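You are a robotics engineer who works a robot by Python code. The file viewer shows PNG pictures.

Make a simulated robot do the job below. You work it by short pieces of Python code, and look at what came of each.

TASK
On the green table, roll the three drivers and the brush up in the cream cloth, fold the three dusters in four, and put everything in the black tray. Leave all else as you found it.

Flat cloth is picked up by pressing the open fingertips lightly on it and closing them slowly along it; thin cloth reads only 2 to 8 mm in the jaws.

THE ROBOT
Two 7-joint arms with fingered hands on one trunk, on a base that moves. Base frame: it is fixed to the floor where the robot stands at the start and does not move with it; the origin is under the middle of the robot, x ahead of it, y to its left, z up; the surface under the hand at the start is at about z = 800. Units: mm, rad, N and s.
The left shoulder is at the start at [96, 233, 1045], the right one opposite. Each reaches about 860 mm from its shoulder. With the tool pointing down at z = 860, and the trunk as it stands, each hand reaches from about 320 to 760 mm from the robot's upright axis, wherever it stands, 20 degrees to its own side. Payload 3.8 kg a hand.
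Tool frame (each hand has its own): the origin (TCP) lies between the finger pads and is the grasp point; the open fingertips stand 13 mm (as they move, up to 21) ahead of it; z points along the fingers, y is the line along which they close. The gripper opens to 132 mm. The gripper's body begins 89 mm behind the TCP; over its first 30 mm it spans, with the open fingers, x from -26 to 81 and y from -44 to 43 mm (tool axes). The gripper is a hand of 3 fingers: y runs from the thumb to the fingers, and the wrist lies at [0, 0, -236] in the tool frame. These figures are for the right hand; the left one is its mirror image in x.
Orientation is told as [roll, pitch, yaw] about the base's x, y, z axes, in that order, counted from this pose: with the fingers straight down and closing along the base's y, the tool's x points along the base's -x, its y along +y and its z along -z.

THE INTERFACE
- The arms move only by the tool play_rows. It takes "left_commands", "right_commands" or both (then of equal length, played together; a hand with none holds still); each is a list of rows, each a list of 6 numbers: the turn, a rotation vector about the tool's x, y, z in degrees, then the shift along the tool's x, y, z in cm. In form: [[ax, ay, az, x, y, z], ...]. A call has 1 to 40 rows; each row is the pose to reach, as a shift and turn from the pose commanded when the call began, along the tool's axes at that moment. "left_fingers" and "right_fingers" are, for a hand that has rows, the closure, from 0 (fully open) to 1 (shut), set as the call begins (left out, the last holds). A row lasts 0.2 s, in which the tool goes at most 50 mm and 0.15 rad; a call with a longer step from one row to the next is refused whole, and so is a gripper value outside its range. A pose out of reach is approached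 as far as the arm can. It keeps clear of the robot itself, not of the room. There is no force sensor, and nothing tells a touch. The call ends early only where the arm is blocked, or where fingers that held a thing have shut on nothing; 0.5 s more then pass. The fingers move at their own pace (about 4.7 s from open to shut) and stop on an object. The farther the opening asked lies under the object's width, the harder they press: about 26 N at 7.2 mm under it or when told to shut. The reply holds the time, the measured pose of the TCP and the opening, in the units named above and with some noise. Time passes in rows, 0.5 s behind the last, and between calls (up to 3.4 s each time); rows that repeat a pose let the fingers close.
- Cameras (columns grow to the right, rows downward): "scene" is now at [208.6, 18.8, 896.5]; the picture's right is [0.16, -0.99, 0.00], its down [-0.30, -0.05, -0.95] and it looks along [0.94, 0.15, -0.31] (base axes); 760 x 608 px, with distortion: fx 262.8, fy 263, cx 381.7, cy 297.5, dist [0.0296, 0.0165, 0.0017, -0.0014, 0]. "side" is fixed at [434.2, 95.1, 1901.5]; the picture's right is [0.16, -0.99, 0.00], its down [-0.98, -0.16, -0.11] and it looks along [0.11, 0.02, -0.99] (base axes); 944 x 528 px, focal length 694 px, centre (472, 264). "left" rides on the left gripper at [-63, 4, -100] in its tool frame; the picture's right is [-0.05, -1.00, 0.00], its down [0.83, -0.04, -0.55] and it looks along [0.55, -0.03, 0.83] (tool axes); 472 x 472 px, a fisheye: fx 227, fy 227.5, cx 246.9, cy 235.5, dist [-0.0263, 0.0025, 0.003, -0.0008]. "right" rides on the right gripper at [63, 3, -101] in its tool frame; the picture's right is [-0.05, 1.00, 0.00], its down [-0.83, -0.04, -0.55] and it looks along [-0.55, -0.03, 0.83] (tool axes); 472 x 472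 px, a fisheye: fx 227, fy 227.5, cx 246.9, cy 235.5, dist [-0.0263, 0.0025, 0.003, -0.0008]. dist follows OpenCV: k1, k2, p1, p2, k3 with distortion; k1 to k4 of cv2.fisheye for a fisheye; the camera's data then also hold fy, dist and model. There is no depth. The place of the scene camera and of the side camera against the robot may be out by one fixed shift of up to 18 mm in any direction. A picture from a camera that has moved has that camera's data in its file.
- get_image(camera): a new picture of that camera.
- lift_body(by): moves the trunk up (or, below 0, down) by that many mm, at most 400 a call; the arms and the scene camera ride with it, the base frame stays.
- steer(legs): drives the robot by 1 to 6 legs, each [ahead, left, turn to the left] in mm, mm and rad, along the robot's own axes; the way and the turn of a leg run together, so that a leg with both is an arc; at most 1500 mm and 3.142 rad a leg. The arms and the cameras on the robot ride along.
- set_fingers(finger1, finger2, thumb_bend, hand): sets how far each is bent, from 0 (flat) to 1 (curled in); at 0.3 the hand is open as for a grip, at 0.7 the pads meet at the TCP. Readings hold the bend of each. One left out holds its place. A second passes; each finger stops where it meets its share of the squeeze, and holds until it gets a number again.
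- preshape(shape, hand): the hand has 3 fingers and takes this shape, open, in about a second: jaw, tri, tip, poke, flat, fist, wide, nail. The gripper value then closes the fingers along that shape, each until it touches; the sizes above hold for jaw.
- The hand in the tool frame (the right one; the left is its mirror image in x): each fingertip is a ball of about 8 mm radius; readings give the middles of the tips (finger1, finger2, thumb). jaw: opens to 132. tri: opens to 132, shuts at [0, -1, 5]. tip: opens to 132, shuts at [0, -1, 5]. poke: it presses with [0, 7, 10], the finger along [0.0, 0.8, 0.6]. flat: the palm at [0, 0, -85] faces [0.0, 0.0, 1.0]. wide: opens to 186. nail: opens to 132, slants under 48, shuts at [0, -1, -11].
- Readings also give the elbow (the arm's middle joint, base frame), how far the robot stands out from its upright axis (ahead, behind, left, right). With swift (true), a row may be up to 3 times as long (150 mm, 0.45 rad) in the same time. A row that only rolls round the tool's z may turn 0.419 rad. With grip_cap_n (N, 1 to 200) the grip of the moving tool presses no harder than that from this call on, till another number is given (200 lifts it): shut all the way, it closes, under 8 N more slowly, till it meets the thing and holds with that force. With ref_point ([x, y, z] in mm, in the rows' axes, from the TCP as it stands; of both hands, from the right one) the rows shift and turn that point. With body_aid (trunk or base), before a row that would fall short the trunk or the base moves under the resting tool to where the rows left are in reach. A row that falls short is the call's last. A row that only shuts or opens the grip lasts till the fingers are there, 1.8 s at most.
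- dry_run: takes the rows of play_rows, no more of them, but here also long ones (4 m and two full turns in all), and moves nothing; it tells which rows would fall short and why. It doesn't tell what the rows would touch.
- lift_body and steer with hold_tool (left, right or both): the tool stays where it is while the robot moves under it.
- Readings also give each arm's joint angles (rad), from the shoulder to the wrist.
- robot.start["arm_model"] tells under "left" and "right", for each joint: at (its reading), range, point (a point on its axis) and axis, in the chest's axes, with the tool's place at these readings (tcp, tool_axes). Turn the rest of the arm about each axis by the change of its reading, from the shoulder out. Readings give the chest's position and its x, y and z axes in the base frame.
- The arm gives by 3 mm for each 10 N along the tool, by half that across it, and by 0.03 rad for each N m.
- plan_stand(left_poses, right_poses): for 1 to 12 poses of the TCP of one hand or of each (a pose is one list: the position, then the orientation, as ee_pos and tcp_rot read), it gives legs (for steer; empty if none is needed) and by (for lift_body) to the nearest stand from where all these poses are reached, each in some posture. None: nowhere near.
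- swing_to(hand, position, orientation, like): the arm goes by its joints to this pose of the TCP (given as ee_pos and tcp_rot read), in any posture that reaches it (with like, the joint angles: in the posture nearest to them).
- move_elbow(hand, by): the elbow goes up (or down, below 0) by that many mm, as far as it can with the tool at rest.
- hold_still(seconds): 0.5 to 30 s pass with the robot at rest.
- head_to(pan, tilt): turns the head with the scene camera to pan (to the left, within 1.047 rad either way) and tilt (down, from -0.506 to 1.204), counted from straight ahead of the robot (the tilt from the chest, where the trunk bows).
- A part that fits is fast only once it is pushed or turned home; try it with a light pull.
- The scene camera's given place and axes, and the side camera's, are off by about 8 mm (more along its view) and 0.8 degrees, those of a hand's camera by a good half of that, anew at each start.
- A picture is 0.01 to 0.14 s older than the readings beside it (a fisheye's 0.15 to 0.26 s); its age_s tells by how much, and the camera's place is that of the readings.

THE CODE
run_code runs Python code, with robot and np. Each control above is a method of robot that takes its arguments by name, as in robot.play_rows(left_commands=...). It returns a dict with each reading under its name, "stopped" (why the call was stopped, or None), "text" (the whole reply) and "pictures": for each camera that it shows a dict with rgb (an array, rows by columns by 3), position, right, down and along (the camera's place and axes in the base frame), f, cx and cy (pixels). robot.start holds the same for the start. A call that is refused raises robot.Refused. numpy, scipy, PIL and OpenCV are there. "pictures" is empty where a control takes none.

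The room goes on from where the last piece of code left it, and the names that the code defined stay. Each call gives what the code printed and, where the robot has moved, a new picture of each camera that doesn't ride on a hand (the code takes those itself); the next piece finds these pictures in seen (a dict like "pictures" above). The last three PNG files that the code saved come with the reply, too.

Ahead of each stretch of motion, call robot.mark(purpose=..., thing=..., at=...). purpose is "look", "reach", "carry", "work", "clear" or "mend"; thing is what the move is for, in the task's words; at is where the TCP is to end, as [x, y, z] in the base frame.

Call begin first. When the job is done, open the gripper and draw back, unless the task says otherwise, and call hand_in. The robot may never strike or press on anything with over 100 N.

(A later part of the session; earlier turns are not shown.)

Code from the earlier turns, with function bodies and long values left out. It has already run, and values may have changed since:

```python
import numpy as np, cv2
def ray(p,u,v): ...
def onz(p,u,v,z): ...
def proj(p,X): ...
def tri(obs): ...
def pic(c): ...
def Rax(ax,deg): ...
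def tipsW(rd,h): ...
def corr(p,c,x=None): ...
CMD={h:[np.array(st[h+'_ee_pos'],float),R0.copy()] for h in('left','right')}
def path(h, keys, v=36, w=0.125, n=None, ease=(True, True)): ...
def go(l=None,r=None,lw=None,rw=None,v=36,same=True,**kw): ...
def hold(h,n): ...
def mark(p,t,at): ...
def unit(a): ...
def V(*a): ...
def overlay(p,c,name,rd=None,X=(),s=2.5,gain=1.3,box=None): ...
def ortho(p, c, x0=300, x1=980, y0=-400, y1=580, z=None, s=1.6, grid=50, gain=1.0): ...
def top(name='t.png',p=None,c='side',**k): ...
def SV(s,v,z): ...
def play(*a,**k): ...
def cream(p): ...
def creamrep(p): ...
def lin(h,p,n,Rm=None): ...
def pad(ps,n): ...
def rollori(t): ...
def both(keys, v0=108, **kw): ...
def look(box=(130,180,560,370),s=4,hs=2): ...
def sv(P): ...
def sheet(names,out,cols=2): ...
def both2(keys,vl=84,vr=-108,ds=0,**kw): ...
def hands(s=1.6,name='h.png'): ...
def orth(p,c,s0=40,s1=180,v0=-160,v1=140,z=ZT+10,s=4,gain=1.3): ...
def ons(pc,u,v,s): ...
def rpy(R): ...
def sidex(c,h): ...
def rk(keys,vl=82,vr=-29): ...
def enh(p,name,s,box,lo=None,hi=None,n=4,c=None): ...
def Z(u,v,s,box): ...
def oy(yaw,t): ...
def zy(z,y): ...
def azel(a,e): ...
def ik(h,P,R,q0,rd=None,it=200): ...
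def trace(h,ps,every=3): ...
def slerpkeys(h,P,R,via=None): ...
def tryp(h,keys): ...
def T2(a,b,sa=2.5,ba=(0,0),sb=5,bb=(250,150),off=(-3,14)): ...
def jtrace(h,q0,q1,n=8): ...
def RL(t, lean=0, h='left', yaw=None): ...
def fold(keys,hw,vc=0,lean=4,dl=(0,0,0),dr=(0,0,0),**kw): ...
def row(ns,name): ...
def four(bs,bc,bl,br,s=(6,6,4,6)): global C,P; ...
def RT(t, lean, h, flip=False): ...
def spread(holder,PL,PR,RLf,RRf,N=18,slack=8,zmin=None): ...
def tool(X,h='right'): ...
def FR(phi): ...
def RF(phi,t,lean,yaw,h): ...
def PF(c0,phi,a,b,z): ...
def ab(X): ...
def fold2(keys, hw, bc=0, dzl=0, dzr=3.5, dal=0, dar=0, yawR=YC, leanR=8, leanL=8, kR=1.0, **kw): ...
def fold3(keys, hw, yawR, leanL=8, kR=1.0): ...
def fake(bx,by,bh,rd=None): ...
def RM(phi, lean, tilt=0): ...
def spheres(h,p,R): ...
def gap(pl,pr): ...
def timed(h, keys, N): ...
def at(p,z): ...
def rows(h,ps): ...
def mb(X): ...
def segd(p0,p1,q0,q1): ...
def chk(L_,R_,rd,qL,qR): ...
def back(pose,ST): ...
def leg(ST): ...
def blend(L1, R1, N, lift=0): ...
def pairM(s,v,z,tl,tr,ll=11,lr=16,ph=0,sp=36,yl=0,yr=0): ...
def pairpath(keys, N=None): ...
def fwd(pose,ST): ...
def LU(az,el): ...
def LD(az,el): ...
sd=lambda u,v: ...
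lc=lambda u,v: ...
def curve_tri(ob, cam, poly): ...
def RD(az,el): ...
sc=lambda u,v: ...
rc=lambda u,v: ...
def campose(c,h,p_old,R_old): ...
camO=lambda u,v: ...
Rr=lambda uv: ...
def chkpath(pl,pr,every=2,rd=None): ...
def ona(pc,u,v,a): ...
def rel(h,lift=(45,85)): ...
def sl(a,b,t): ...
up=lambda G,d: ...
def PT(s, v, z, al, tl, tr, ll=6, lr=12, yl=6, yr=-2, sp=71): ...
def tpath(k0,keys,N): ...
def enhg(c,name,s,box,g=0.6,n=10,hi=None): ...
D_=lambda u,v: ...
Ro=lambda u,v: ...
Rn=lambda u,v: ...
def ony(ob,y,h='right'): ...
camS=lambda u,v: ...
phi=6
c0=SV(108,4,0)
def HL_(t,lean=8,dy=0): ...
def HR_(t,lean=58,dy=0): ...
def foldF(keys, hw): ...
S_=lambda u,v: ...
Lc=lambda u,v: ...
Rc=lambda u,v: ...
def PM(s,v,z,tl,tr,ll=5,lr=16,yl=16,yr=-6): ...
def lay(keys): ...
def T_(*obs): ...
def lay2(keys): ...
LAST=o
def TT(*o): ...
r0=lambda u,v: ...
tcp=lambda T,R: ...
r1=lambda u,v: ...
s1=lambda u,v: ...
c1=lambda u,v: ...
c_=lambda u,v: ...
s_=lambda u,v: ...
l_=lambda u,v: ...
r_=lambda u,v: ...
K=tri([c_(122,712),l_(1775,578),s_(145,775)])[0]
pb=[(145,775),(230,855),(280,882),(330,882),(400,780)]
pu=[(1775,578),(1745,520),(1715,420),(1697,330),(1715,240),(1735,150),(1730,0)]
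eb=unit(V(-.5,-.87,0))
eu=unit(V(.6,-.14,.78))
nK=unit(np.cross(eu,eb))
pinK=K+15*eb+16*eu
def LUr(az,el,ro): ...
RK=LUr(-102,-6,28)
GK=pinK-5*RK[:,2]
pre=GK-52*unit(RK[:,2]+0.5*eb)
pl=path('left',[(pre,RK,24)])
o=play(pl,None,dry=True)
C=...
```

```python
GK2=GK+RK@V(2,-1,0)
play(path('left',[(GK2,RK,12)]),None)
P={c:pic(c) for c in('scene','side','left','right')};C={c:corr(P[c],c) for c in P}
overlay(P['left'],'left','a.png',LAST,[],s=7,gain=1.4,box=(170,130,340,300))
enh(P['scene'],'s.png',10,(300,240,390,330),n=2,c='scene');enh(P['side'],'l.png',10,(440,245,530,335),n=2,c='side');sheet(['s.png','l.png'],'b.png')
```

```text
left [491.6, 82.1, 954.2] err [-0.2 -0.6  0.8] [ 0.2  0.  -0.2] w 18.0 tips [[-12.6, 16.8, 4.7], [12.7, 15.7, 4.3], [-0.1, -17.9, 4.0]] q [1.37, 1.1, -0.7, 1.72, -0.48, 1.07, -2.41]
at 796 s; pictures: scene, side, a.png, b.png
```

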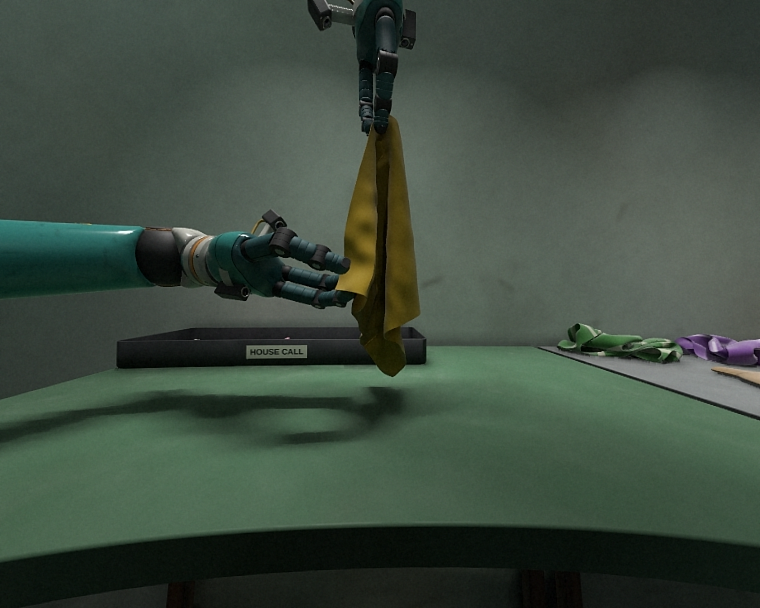

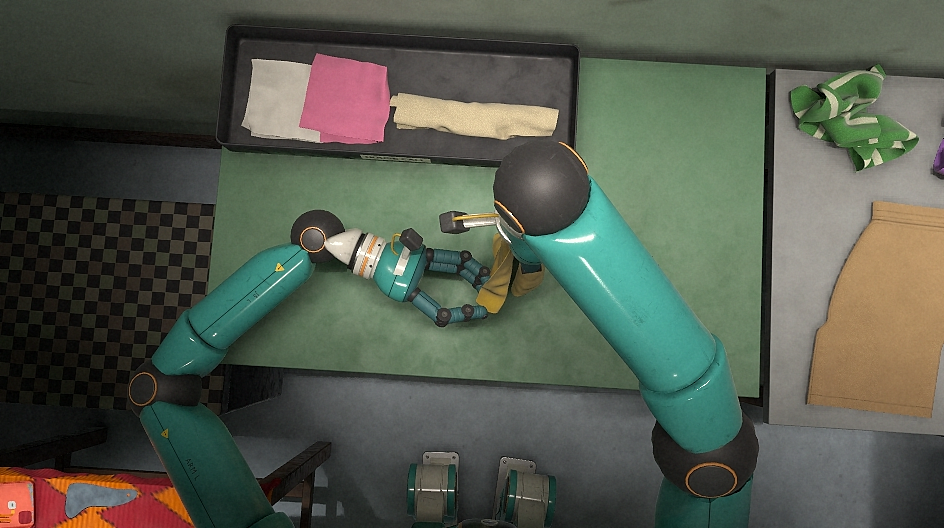

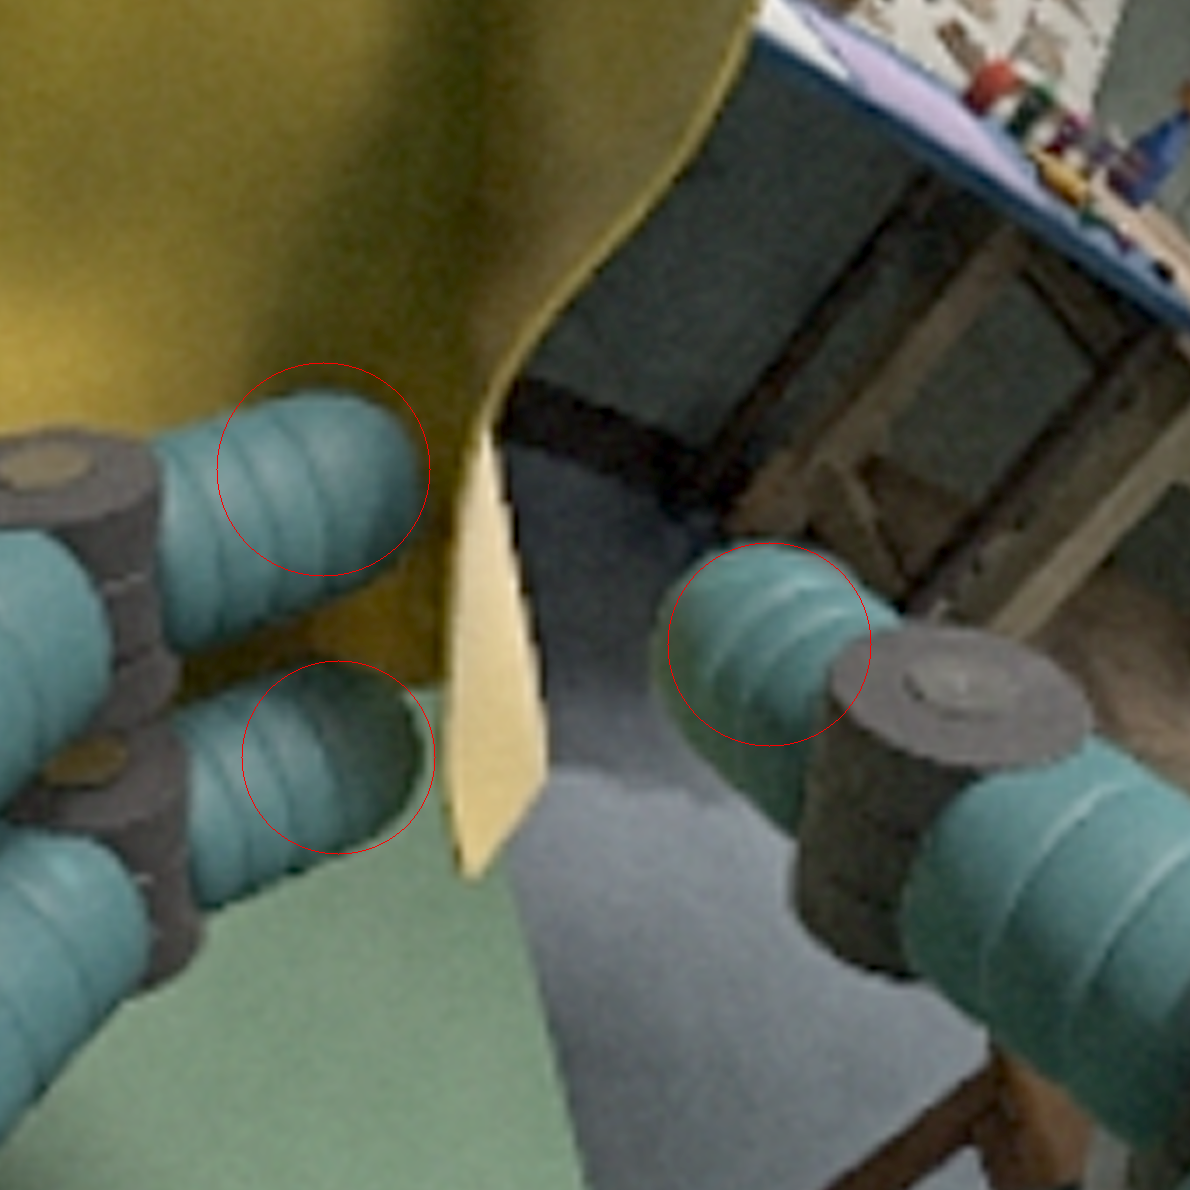

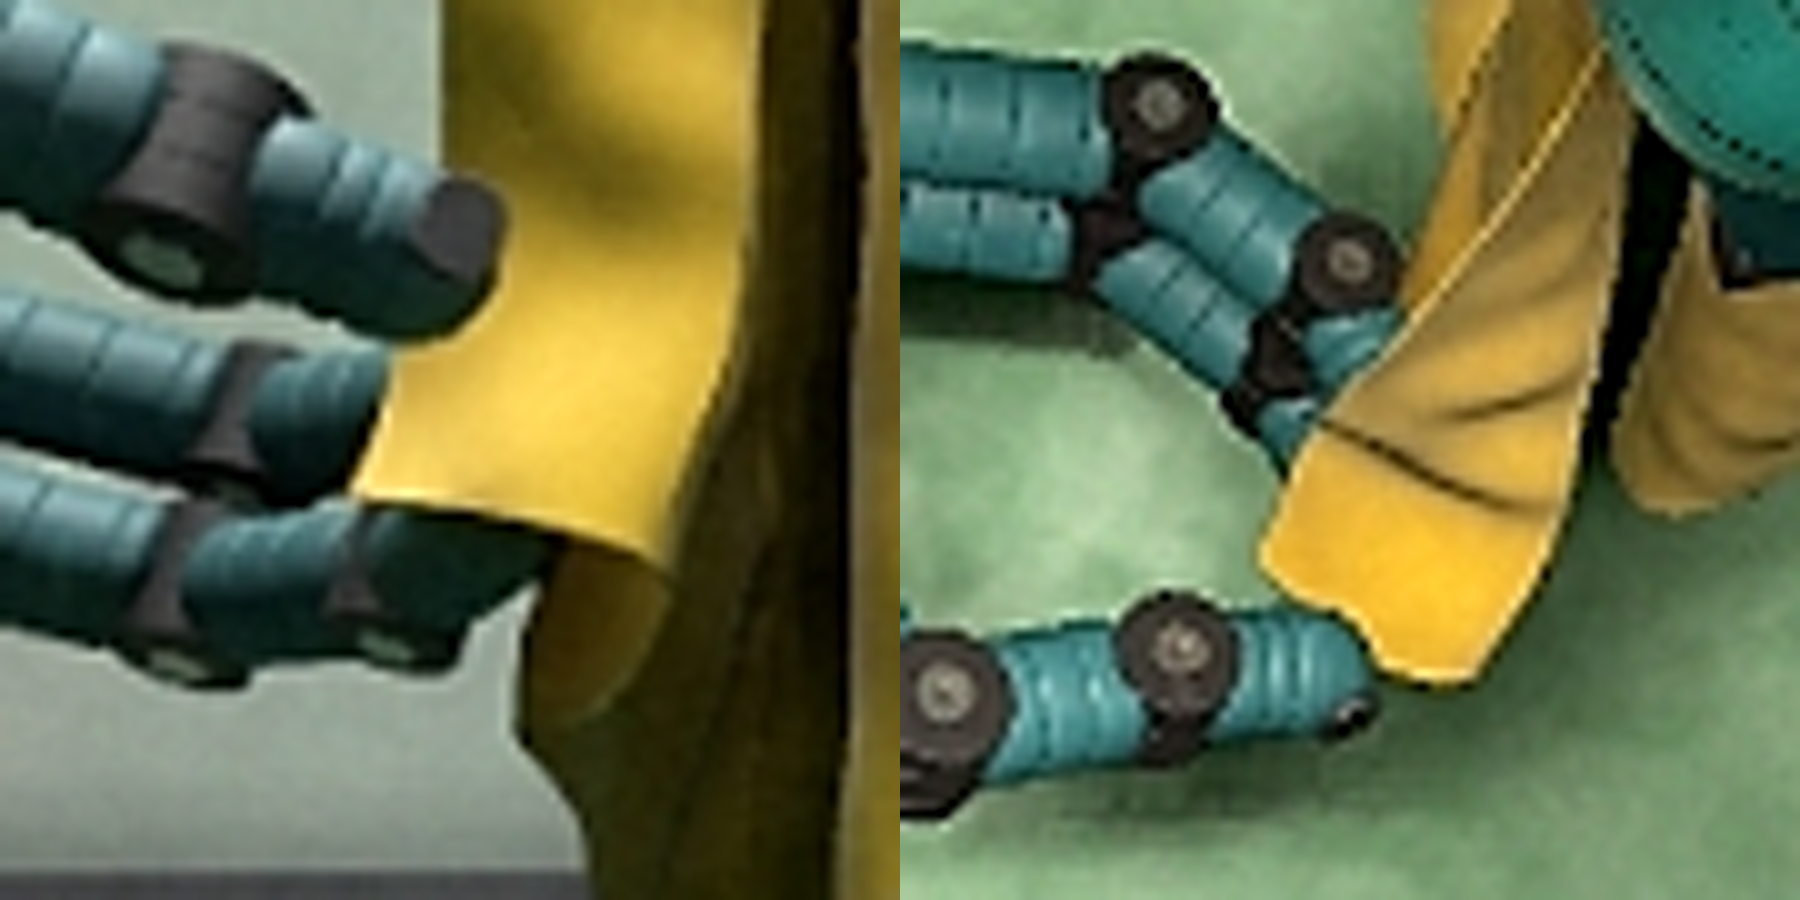

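```python
X,e=tri([(C['left'],237.4-.5,255.7-.5),(C['scene'],335.5-.5,289.7-.5),(C['side'],476-.5,301-.5)]);print(tool(X,'left'),e)
for t in tipsW(LAST,'left'): print(((proj(C['scene'],t)[0]+.5-[300,240])*10).round(),((proj(C['side'],t)[0]+.5-[440,245])*10+[900,0]).round())
print('eb',(eb@RK).round(2),'eu',(eu@RK).round(2))
```

```text
[12.5  3.7 -8.8] [1.5016944014488731, 1.8276820518654178, 0.6912002454836503]
[566. 379.] [1431.  430.]
[494. 579.] [1374.  521.]
[421. 297.] [1333.  679.]
eb [ 0.1 -0.3  0.9] eu [-1.   0.2 -0.1]
at 796 s; pictures: none, as the robot has not moved
```

```python
GK3=GK2+RK@V(-1,1,2)
play(timed('left',[(1,GK3,RK),(6,GK3,RK)],6),None,lw=0,grip_cap_n=20)
P={c:pic(c) for c in('scene','left')};C={c:corr(P[c],c) for c in P}
overlay(P['left'],'left','l.png',LAST,[],s=5,gain=1.4,box=(170,130,340,300));enh(P['scene'],'s.png',9,(300,240,390,330),n=1,c='scene');sheet(['s.png','l.png'],'b.png')
print(np.linalg.norm(CMD['left'][0]-CMD['right'][0]),phi,c0)
```

```text
left [491.7, 79.8, 954.3] err [-1.  -0.6  0.7] [ 0.1 -0.1 -0.3] w 0.0 tips [[-12.4, 3.1, 4.8], [11.6, 5.2, 7.5], [0.0, -6.5, 4.3]] q [1.37, 1.1, -0.7, 1.72, -0.48, 1.07, -2.41]
211.65642263508374 6 [503.9  96.5   0. ]
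at 799 s; pictures: scene, side, b.png
```

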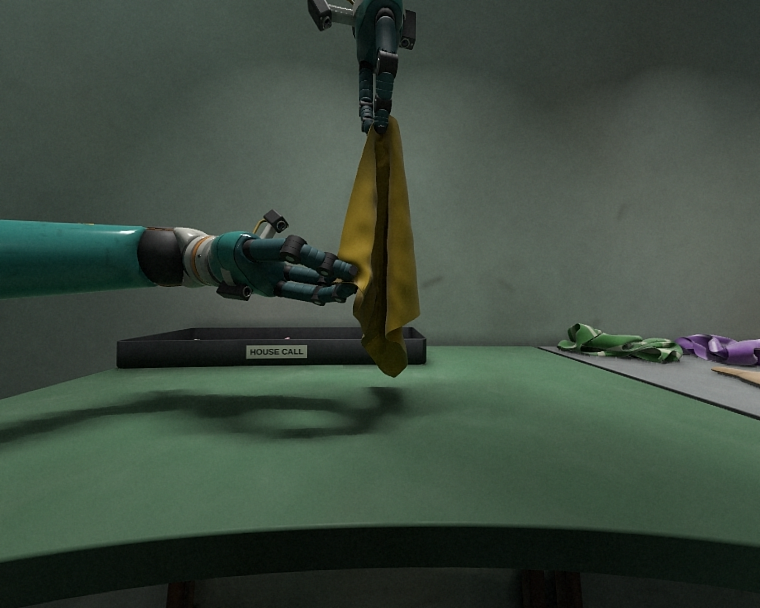

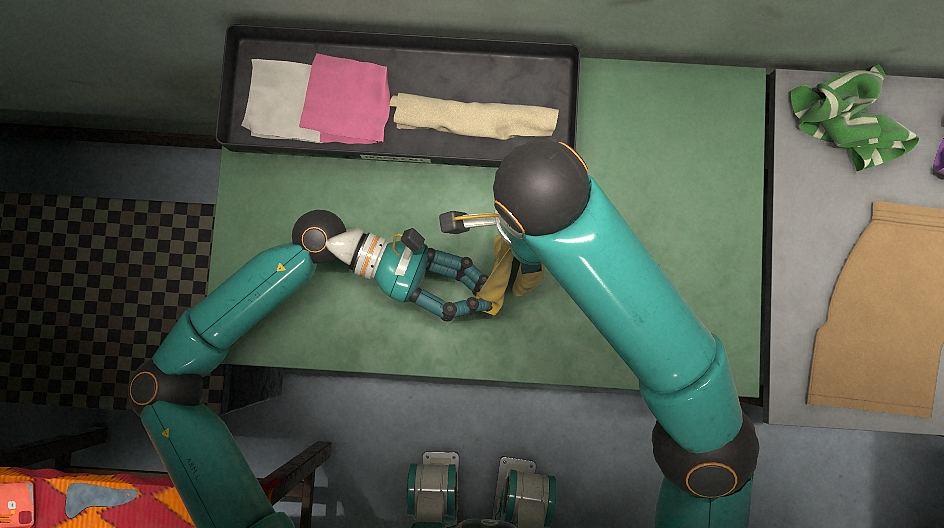

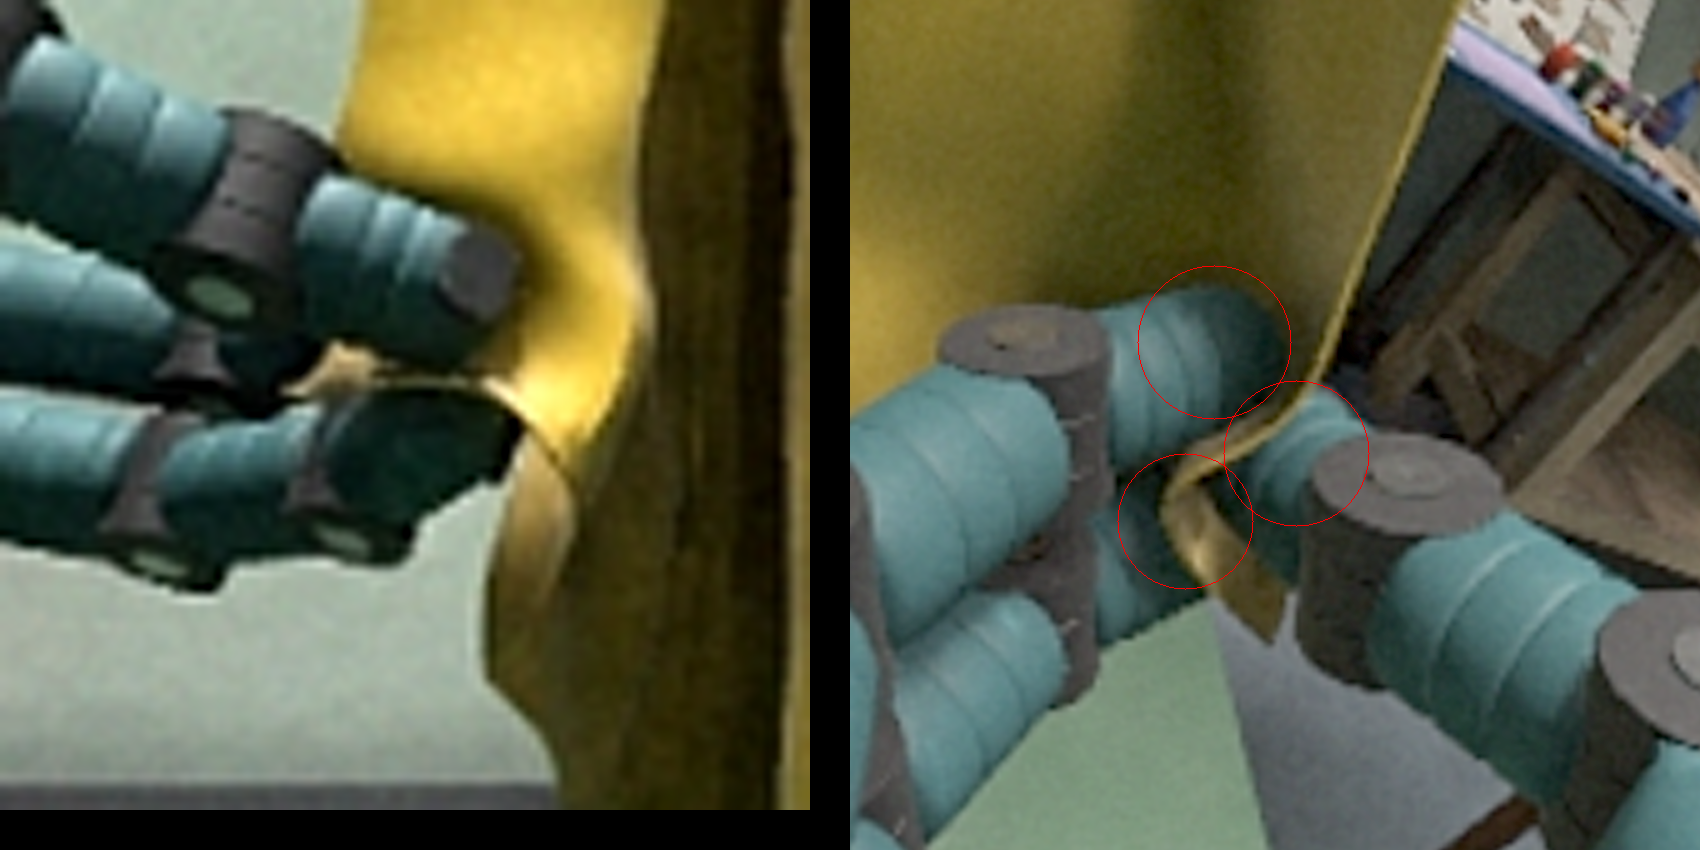

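```python
hw=105.5
pl,pr=spread('right',PF(c0,phi,0,hw,1062),PF(c0,phi,0,-hw,1063),HL_(-26),HR_(-22,58),N=18,slack=10)
chkpath(pl,pr,3);trace('left',pl,6);trace('right',pr,6)
print([round(np.linalg.norm(a[0]+5*a[1][:,2]-b[0]-5*b[1][:,2])) for a,b in zip(pl,pr)])
o=play(pl,pr,dry=True)
```

```text
2 d 206 Lq4 1.79 q6 1.06 e 0.000 | Rq4 0.89 e 0.000 | arms 367 hands 129 q7 [-2.3  0.7] Rq6 -1.89
5 d 203 Lq4 1.87 q6 1.11 e 0.000 | Rq4 1.16 e 0.000 | arms 363 hands 132 q7 [-2.2  0.7] Rq6 -1.71
8 d 201 Lq4 1.94 q6 1.24 e 0.000 | Rq4 1.41 e 0.000 | arms 365 hands 142 q7 [-2.   0.8] Rq6 -1.49
11 d 202 Lq4 2.00 q6 1.43 e 0.000 | Rq4 1.64 e 0.000 | arms 370 hands 150 q7 [-1.9  0.7] Rq6 -1.24
14 d 206 Lq4 2.05 q6 1.62 e 0.000 | Rq4 1.82 e 0.000 | arms 373 hands 155 q7 [-1.8  0.6] Rq6 -1.00
17 d 211 Lq4 2.10 q6 1.73 e 0.000 | Rq4 1.93 e 0.000 | arms 374 hands 157 q7 [-1.7  0.5] Rq6 -0.82
5 [1.62, 1.36, -0.76, 1.87, -0.72, 1.11, -2.18] 0.0 elbow [ 284.  522. 1037.] wrist [ 501.  329. 1110.]
11 [2.05, 1.43, -0.85, 2.0, -1.13, 1.43, -1.86] 0.0 elbow [ 281.  511. 1119.] wrist [ 428.  282. 1243.]
17 [2.29, 1.32, -0.95, 2.1, -1.41, 1.73, -1.73] 0.0 elbow [ 302.  479. 1157.] wrist [ 378.  214. 1272.]
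5 [2.67, 0.89, -1.41, 1.16, 2.21, -1.71, 0.74] 0.0 elbow [ 392. -262. 1238.] wrist [ 550.  -47. 1373.]
11 [2.42, 1.28, -1.26, 1.64, 2.32, -1.24, 0.7] 0.0 elbow [ 374. -388. 1176.] wrist [ 530. -161. 1290.]
17 [2.09, 1.49, -1.17, 1.93, 2.47, -0.82, 0.45] 0.0 elbow [ 342. -450. 1121.] wrist [ 514. -213. 1179.]
[205, 203, 202, 200, 199, 198, 197, 197, 197, 197, 197, 198, 198, 199, 201, 202, 204, 206]
every row is in reach
left fingertips at the last pose, as now bent (base frame): [[491.0, 188.0, 1061.0], [491.0, 212.0, 1057.0], [482.0, 199.0, 1056.0]]
right fingertips at the last pose, as now bent (base frame): [[520.0, 4.0, 1070.0], [526.0, -11.0, 1051.0], [518.0, -5.0, 1059.0]]
at 803 s; pictures: scene, side
```

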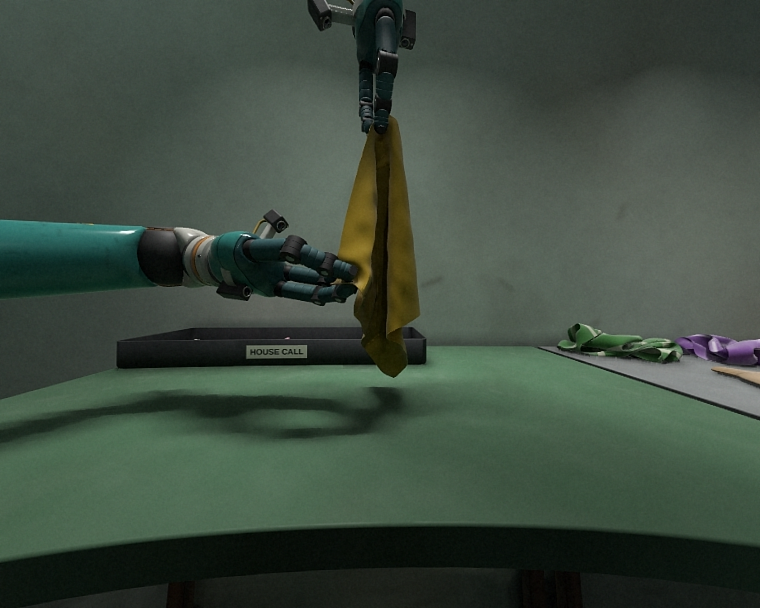

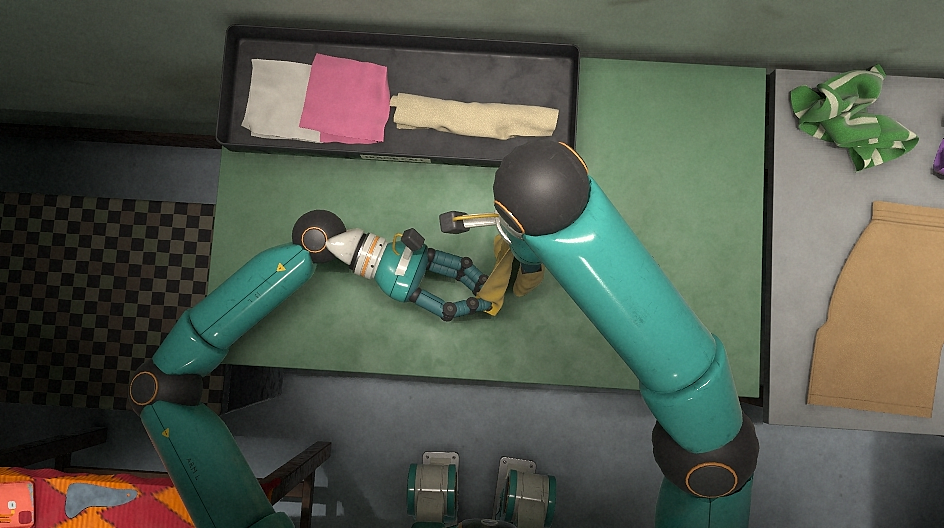

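```python
mark('work','yellow duster',pl[-1][0])
play(pl,pr)
P={c:pic(c) for c in('scene','side','left','right')};C={c:corr(P[c],c) for c in P}
enh(P['scene'],'a.png',5,(220,130,480,410),n=1,c='scene');enhg('left','l.png',2,(0,0,472,472),g=0.8,n=1,hi=220);enhg('right','r.png',2,(0,0,472,472),g=0.8,n=1,hi=220);sheet(['l.png','r.png'],'b.png')
```

```text
left [484.0, 198.9, 1062.5] err [-0.7 -1.3  0.5] [ 0.1 -0.2  0.1] w 0.0 tips [[-11.7, 3.7, 4.8], [11.2, 5.4, 7.2], [0.5, -4.1, 3.5]] q [2.28, 1.31, -0.94, 2.1, -1.42, 1.74, -1.72]
right [522.3, -6.6, 1063.3] err [-0.8  0.6  0.3] [ 0.1 -0.2 -0. ] w 0.0 tips [[12.0, 0.5, 5.1], [-11.9, -3.2, 3.1], [-0.6, -5.2, 4.0]] q [2.06, 1.49, -1.14, 1.94, 2.45, -0.83, 0.47]
at 811 s; pictures: scene, side, a.png, b.png
```

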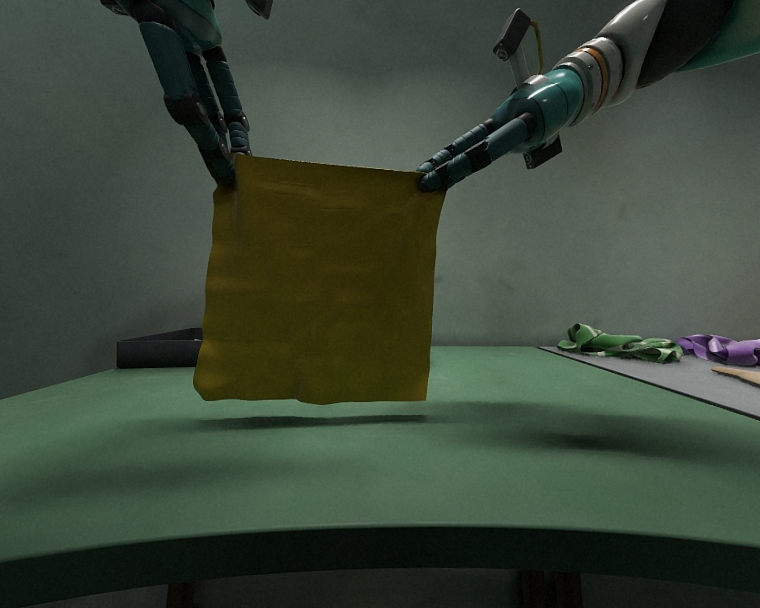

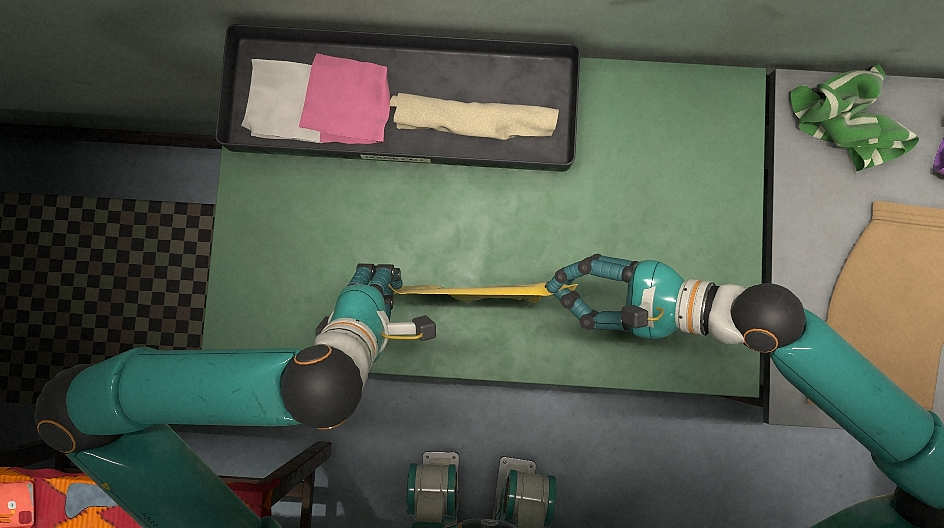

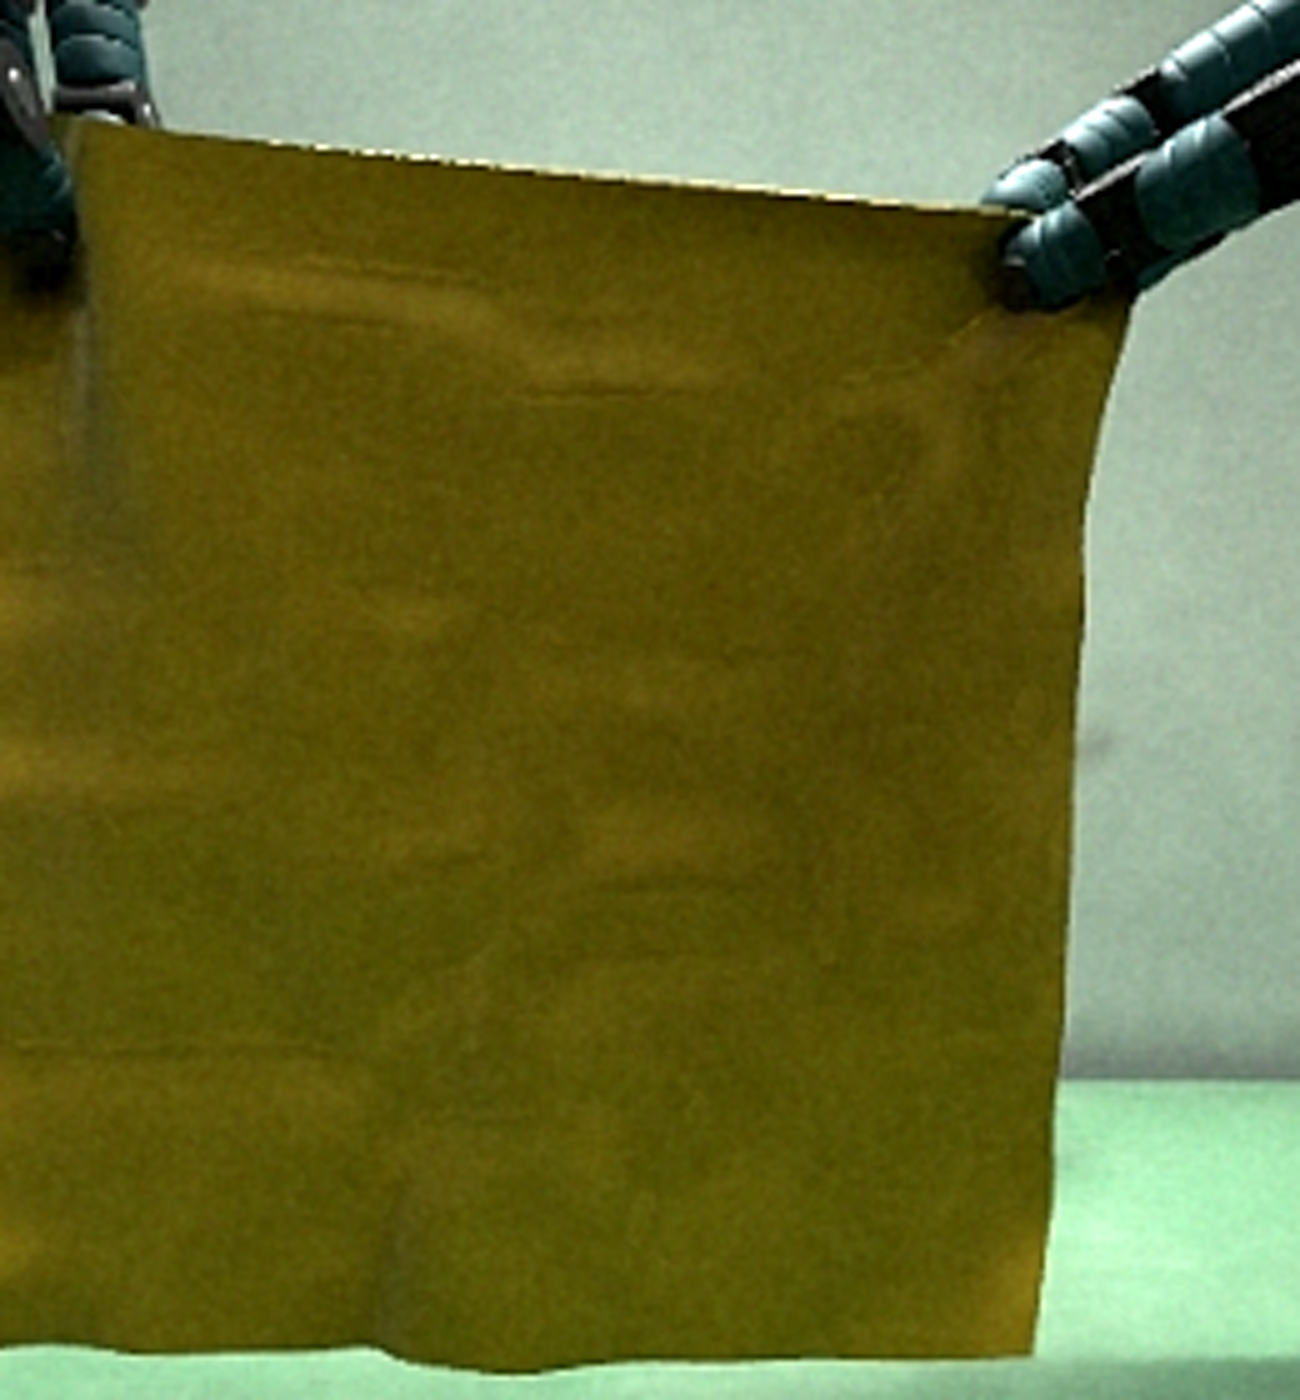

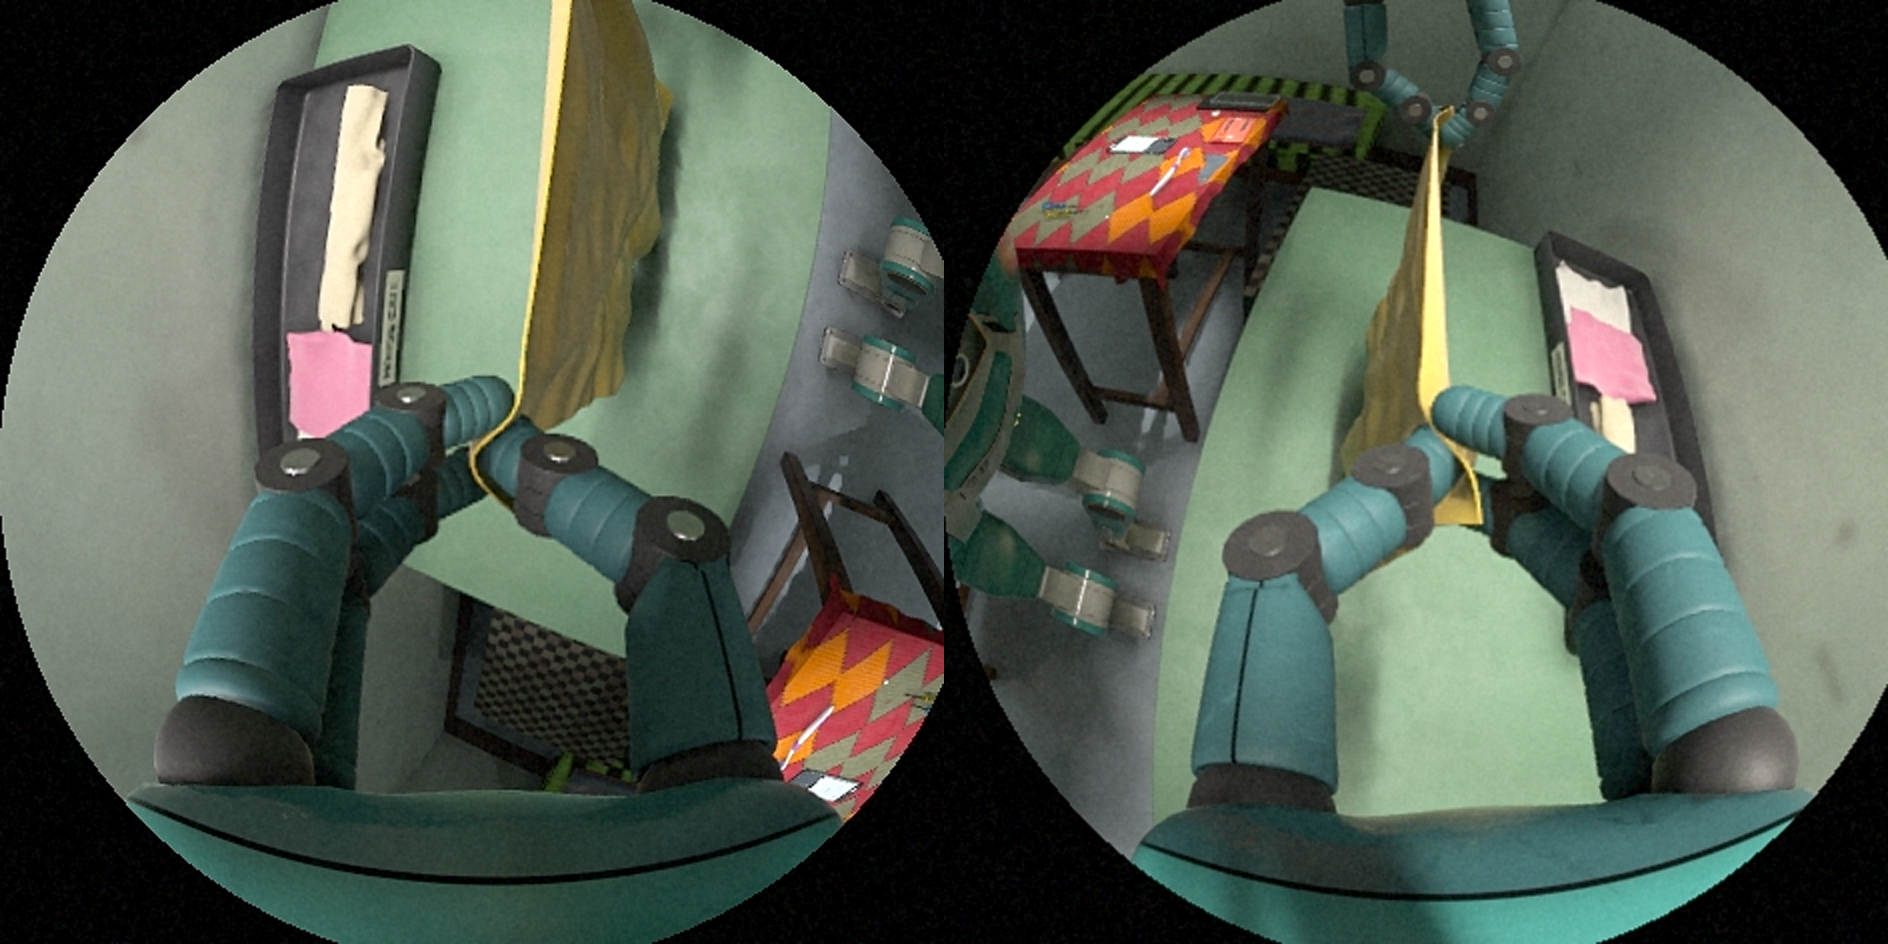

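```python
A_,B_=FR(phi)
def onA(p,u,v,a):
    o,d=ray(p,u,v);return o+d*(a-(o-c0)@A_)/(d@A_)
for n,p in[('TL',(235,153)),('Tm',(320,162)),('TR',(420,172)),('Rup',(446,188)),('Lup',(214,190)),('BL1',(194,385)),('BL2',(203,400)),('Bm',(260,400)),('Bm2',(325,404)),('BR',(426,401))]: print(n,ab(onA(C['scene'],*p,4)))
print('BR',ab(tri([(C['scene'],426,401),(C['left'],336,47)])[0]))
enhg('scene','s.png',10,(180,330,270,420),g=0.6,n=2,hi=110);enhg('left','l.png',9,(245,130,345,230),g=0.8,n=1,hi=220);sheet(['s.png','l.png'],'a.png');enhg('right','b.png',8,(180,120,280,260),g=0.8,n=1,hi=220)
```

```text
TL [   4.    97.6 1082.2]
Tm [   4.    13.6 1079.7]
TR [   4.   -95.6 1075.4]
Rup [   4.  -125.7 1059.1]
Lup [   4.   118.  1043.8]
BL1 [  4.  136.3 847.3]
BL2 [  4.  127.9 831.9]
Bm [  4.   74.2 828.5]
Bm2 [  4.    8.1 820.8]
BR [   4.  -103.4  819.2]
BR [-15.3 -96.7 826.6]
at 818 s; pictures: a.png, b.png
```

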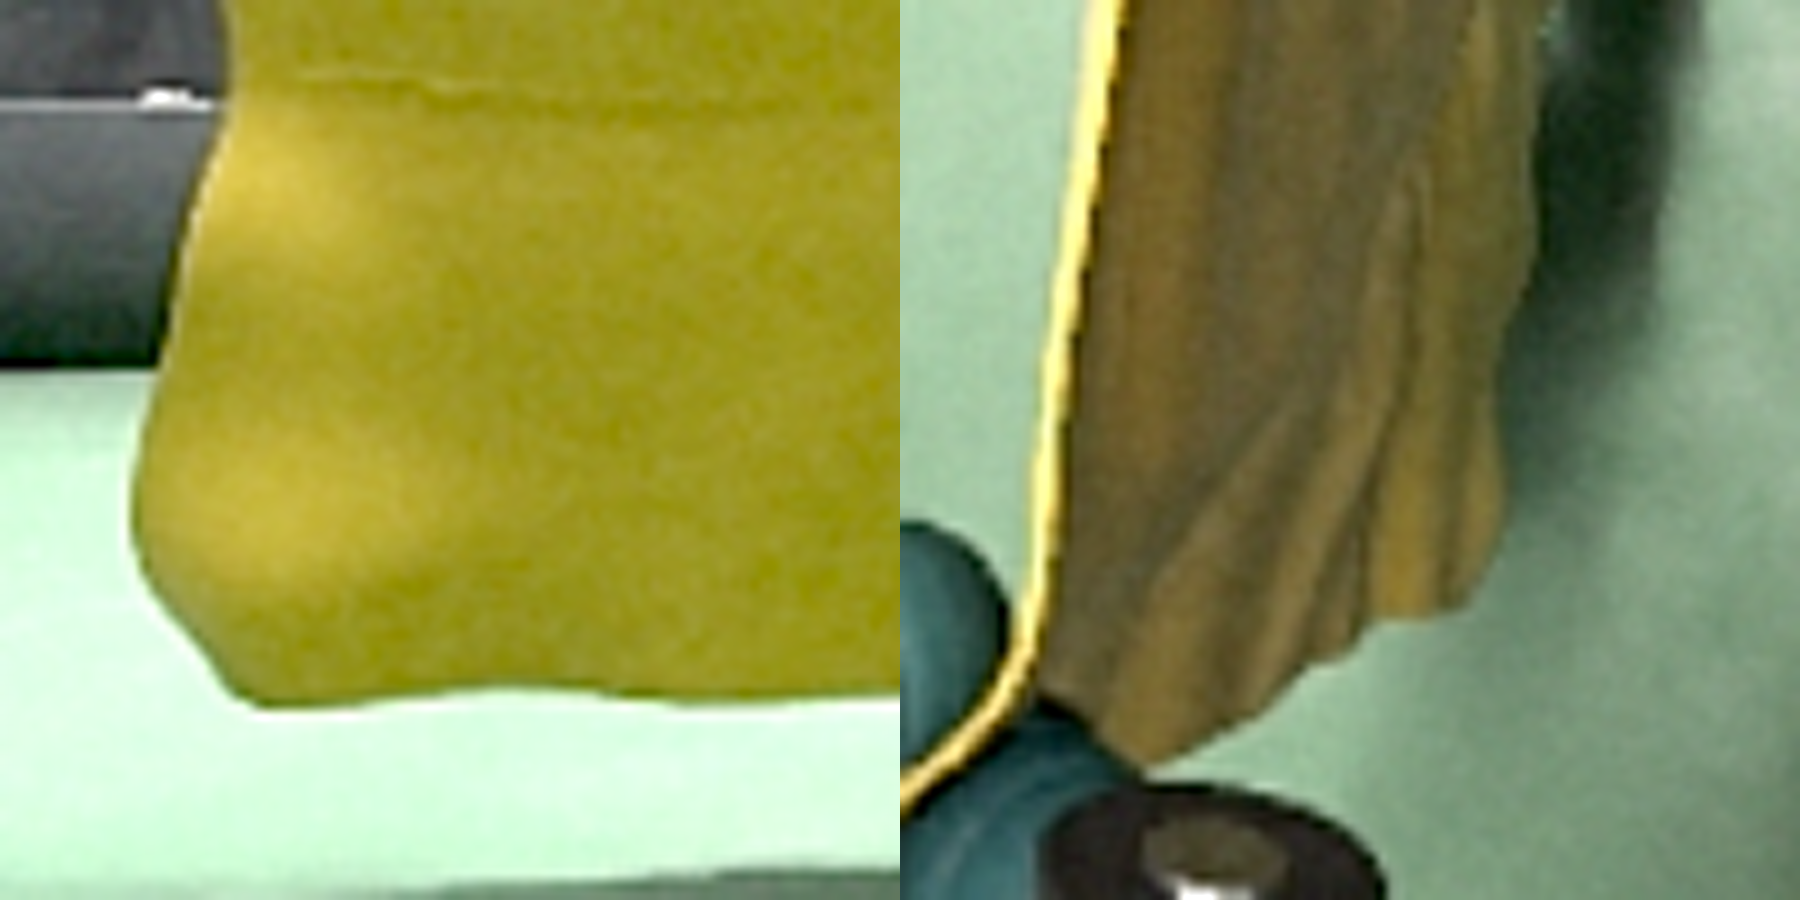

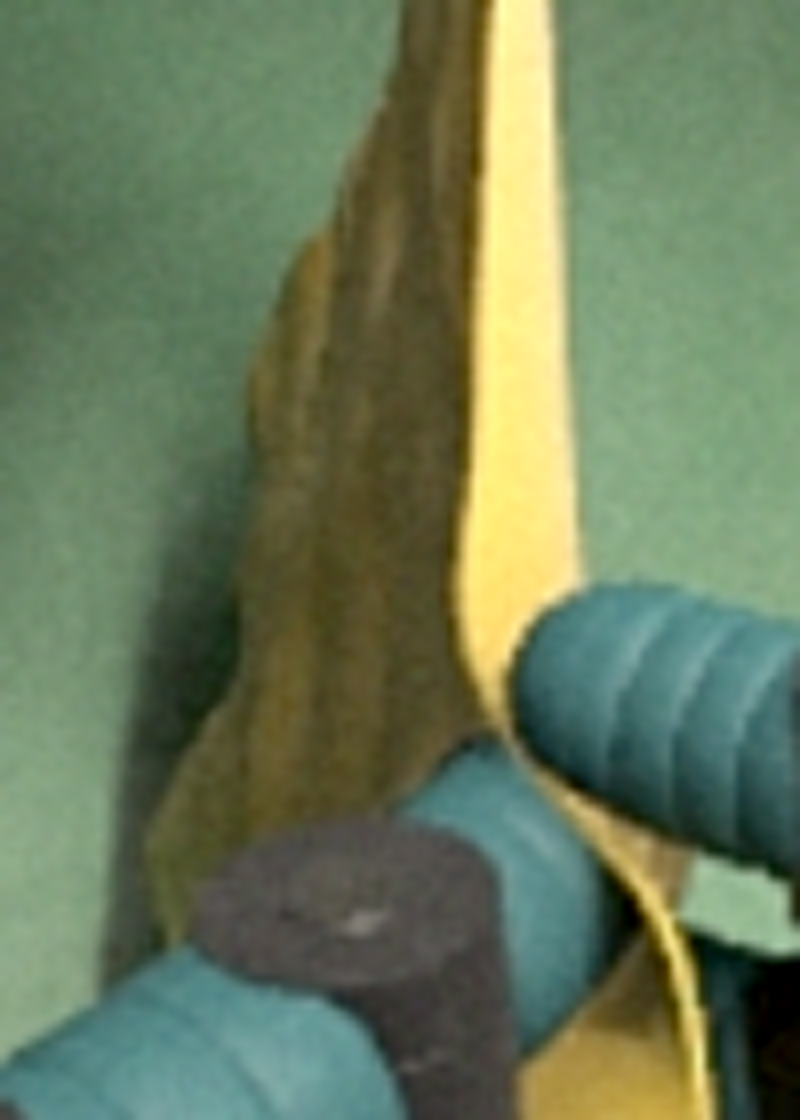

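```python
print(ab(onz(C['side'],405,292,1081)),ab(onz(C['side'],540,293,1075)))
lk=[(8,1048,-26,11,0,4,7,-22,58),(48,1031,-24,17,0,6,7.5,-21,59),(90,1012,-21,18,0,7,7.5,-19,60),(132,970,-17,20,0,7,7.5,-16,60),(172,930,-12,18,0,7,7.5,-13,60)]
pl,pr=foldF(lk,105.2)
o=play(pl,pr,dry=True)
if 'every row' in o['text']:
    mark('work','yellow duster',pl[-1][0])
    play(pl,pr)
    P={c:pic(c) for c in('scene','side','left','right')};C={c:corr(P[c],c) for c in P}
    enhg('scene','a.png',6,(190,240,460,440),g=0.7,n=2,hi=170);enh(P['side'],'b.png',7,(360,150,580,320),n=2,c='side')
```

```text
[  -9.3   83.1 1081. ] [ -13.9  -76.7 1075. ]
every row is in reach
left fingertips at the last pose, as now bent (base frame): [[659.0, 219.0, 928.0], [659.0, 243.0, 923.0], [651.0, 230.0, 926.0]]
right fingertips at the last pose, as now bent (base frame): [[696.0, 36.0, 946.0], [699.0, 22.0, 925.0], [694.0, 28.0, 935.0]]
left [653.2, 229.1, 930.6] err [-0.6 -2.2  0.6] [ 0.2 -0.3 -0.1] w 0.0 tips [[-11.7, 3.7, 4.8], [11.2, 5.4, 7.2], [0.5, -4.1, 3.5]] q [2.06, 1.06, -1.13, 1.4, -1.56, 1.57, -2.22]
right [698.5, 26.2, 937.0] err [-0.6  0.5 -0.5] [0.4 0.1 0.4] w 0.0 tips [[12.0, 0.5, 5.1], [-11.9, -3.2, 3.1], [-0.5, -5.3, 5.1]] q [1.91, 0.91, -1.14, 0.98, 2.48, -1.17, 0.07]
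at 825 s; pictures: scene, side, a.png, b.png
```

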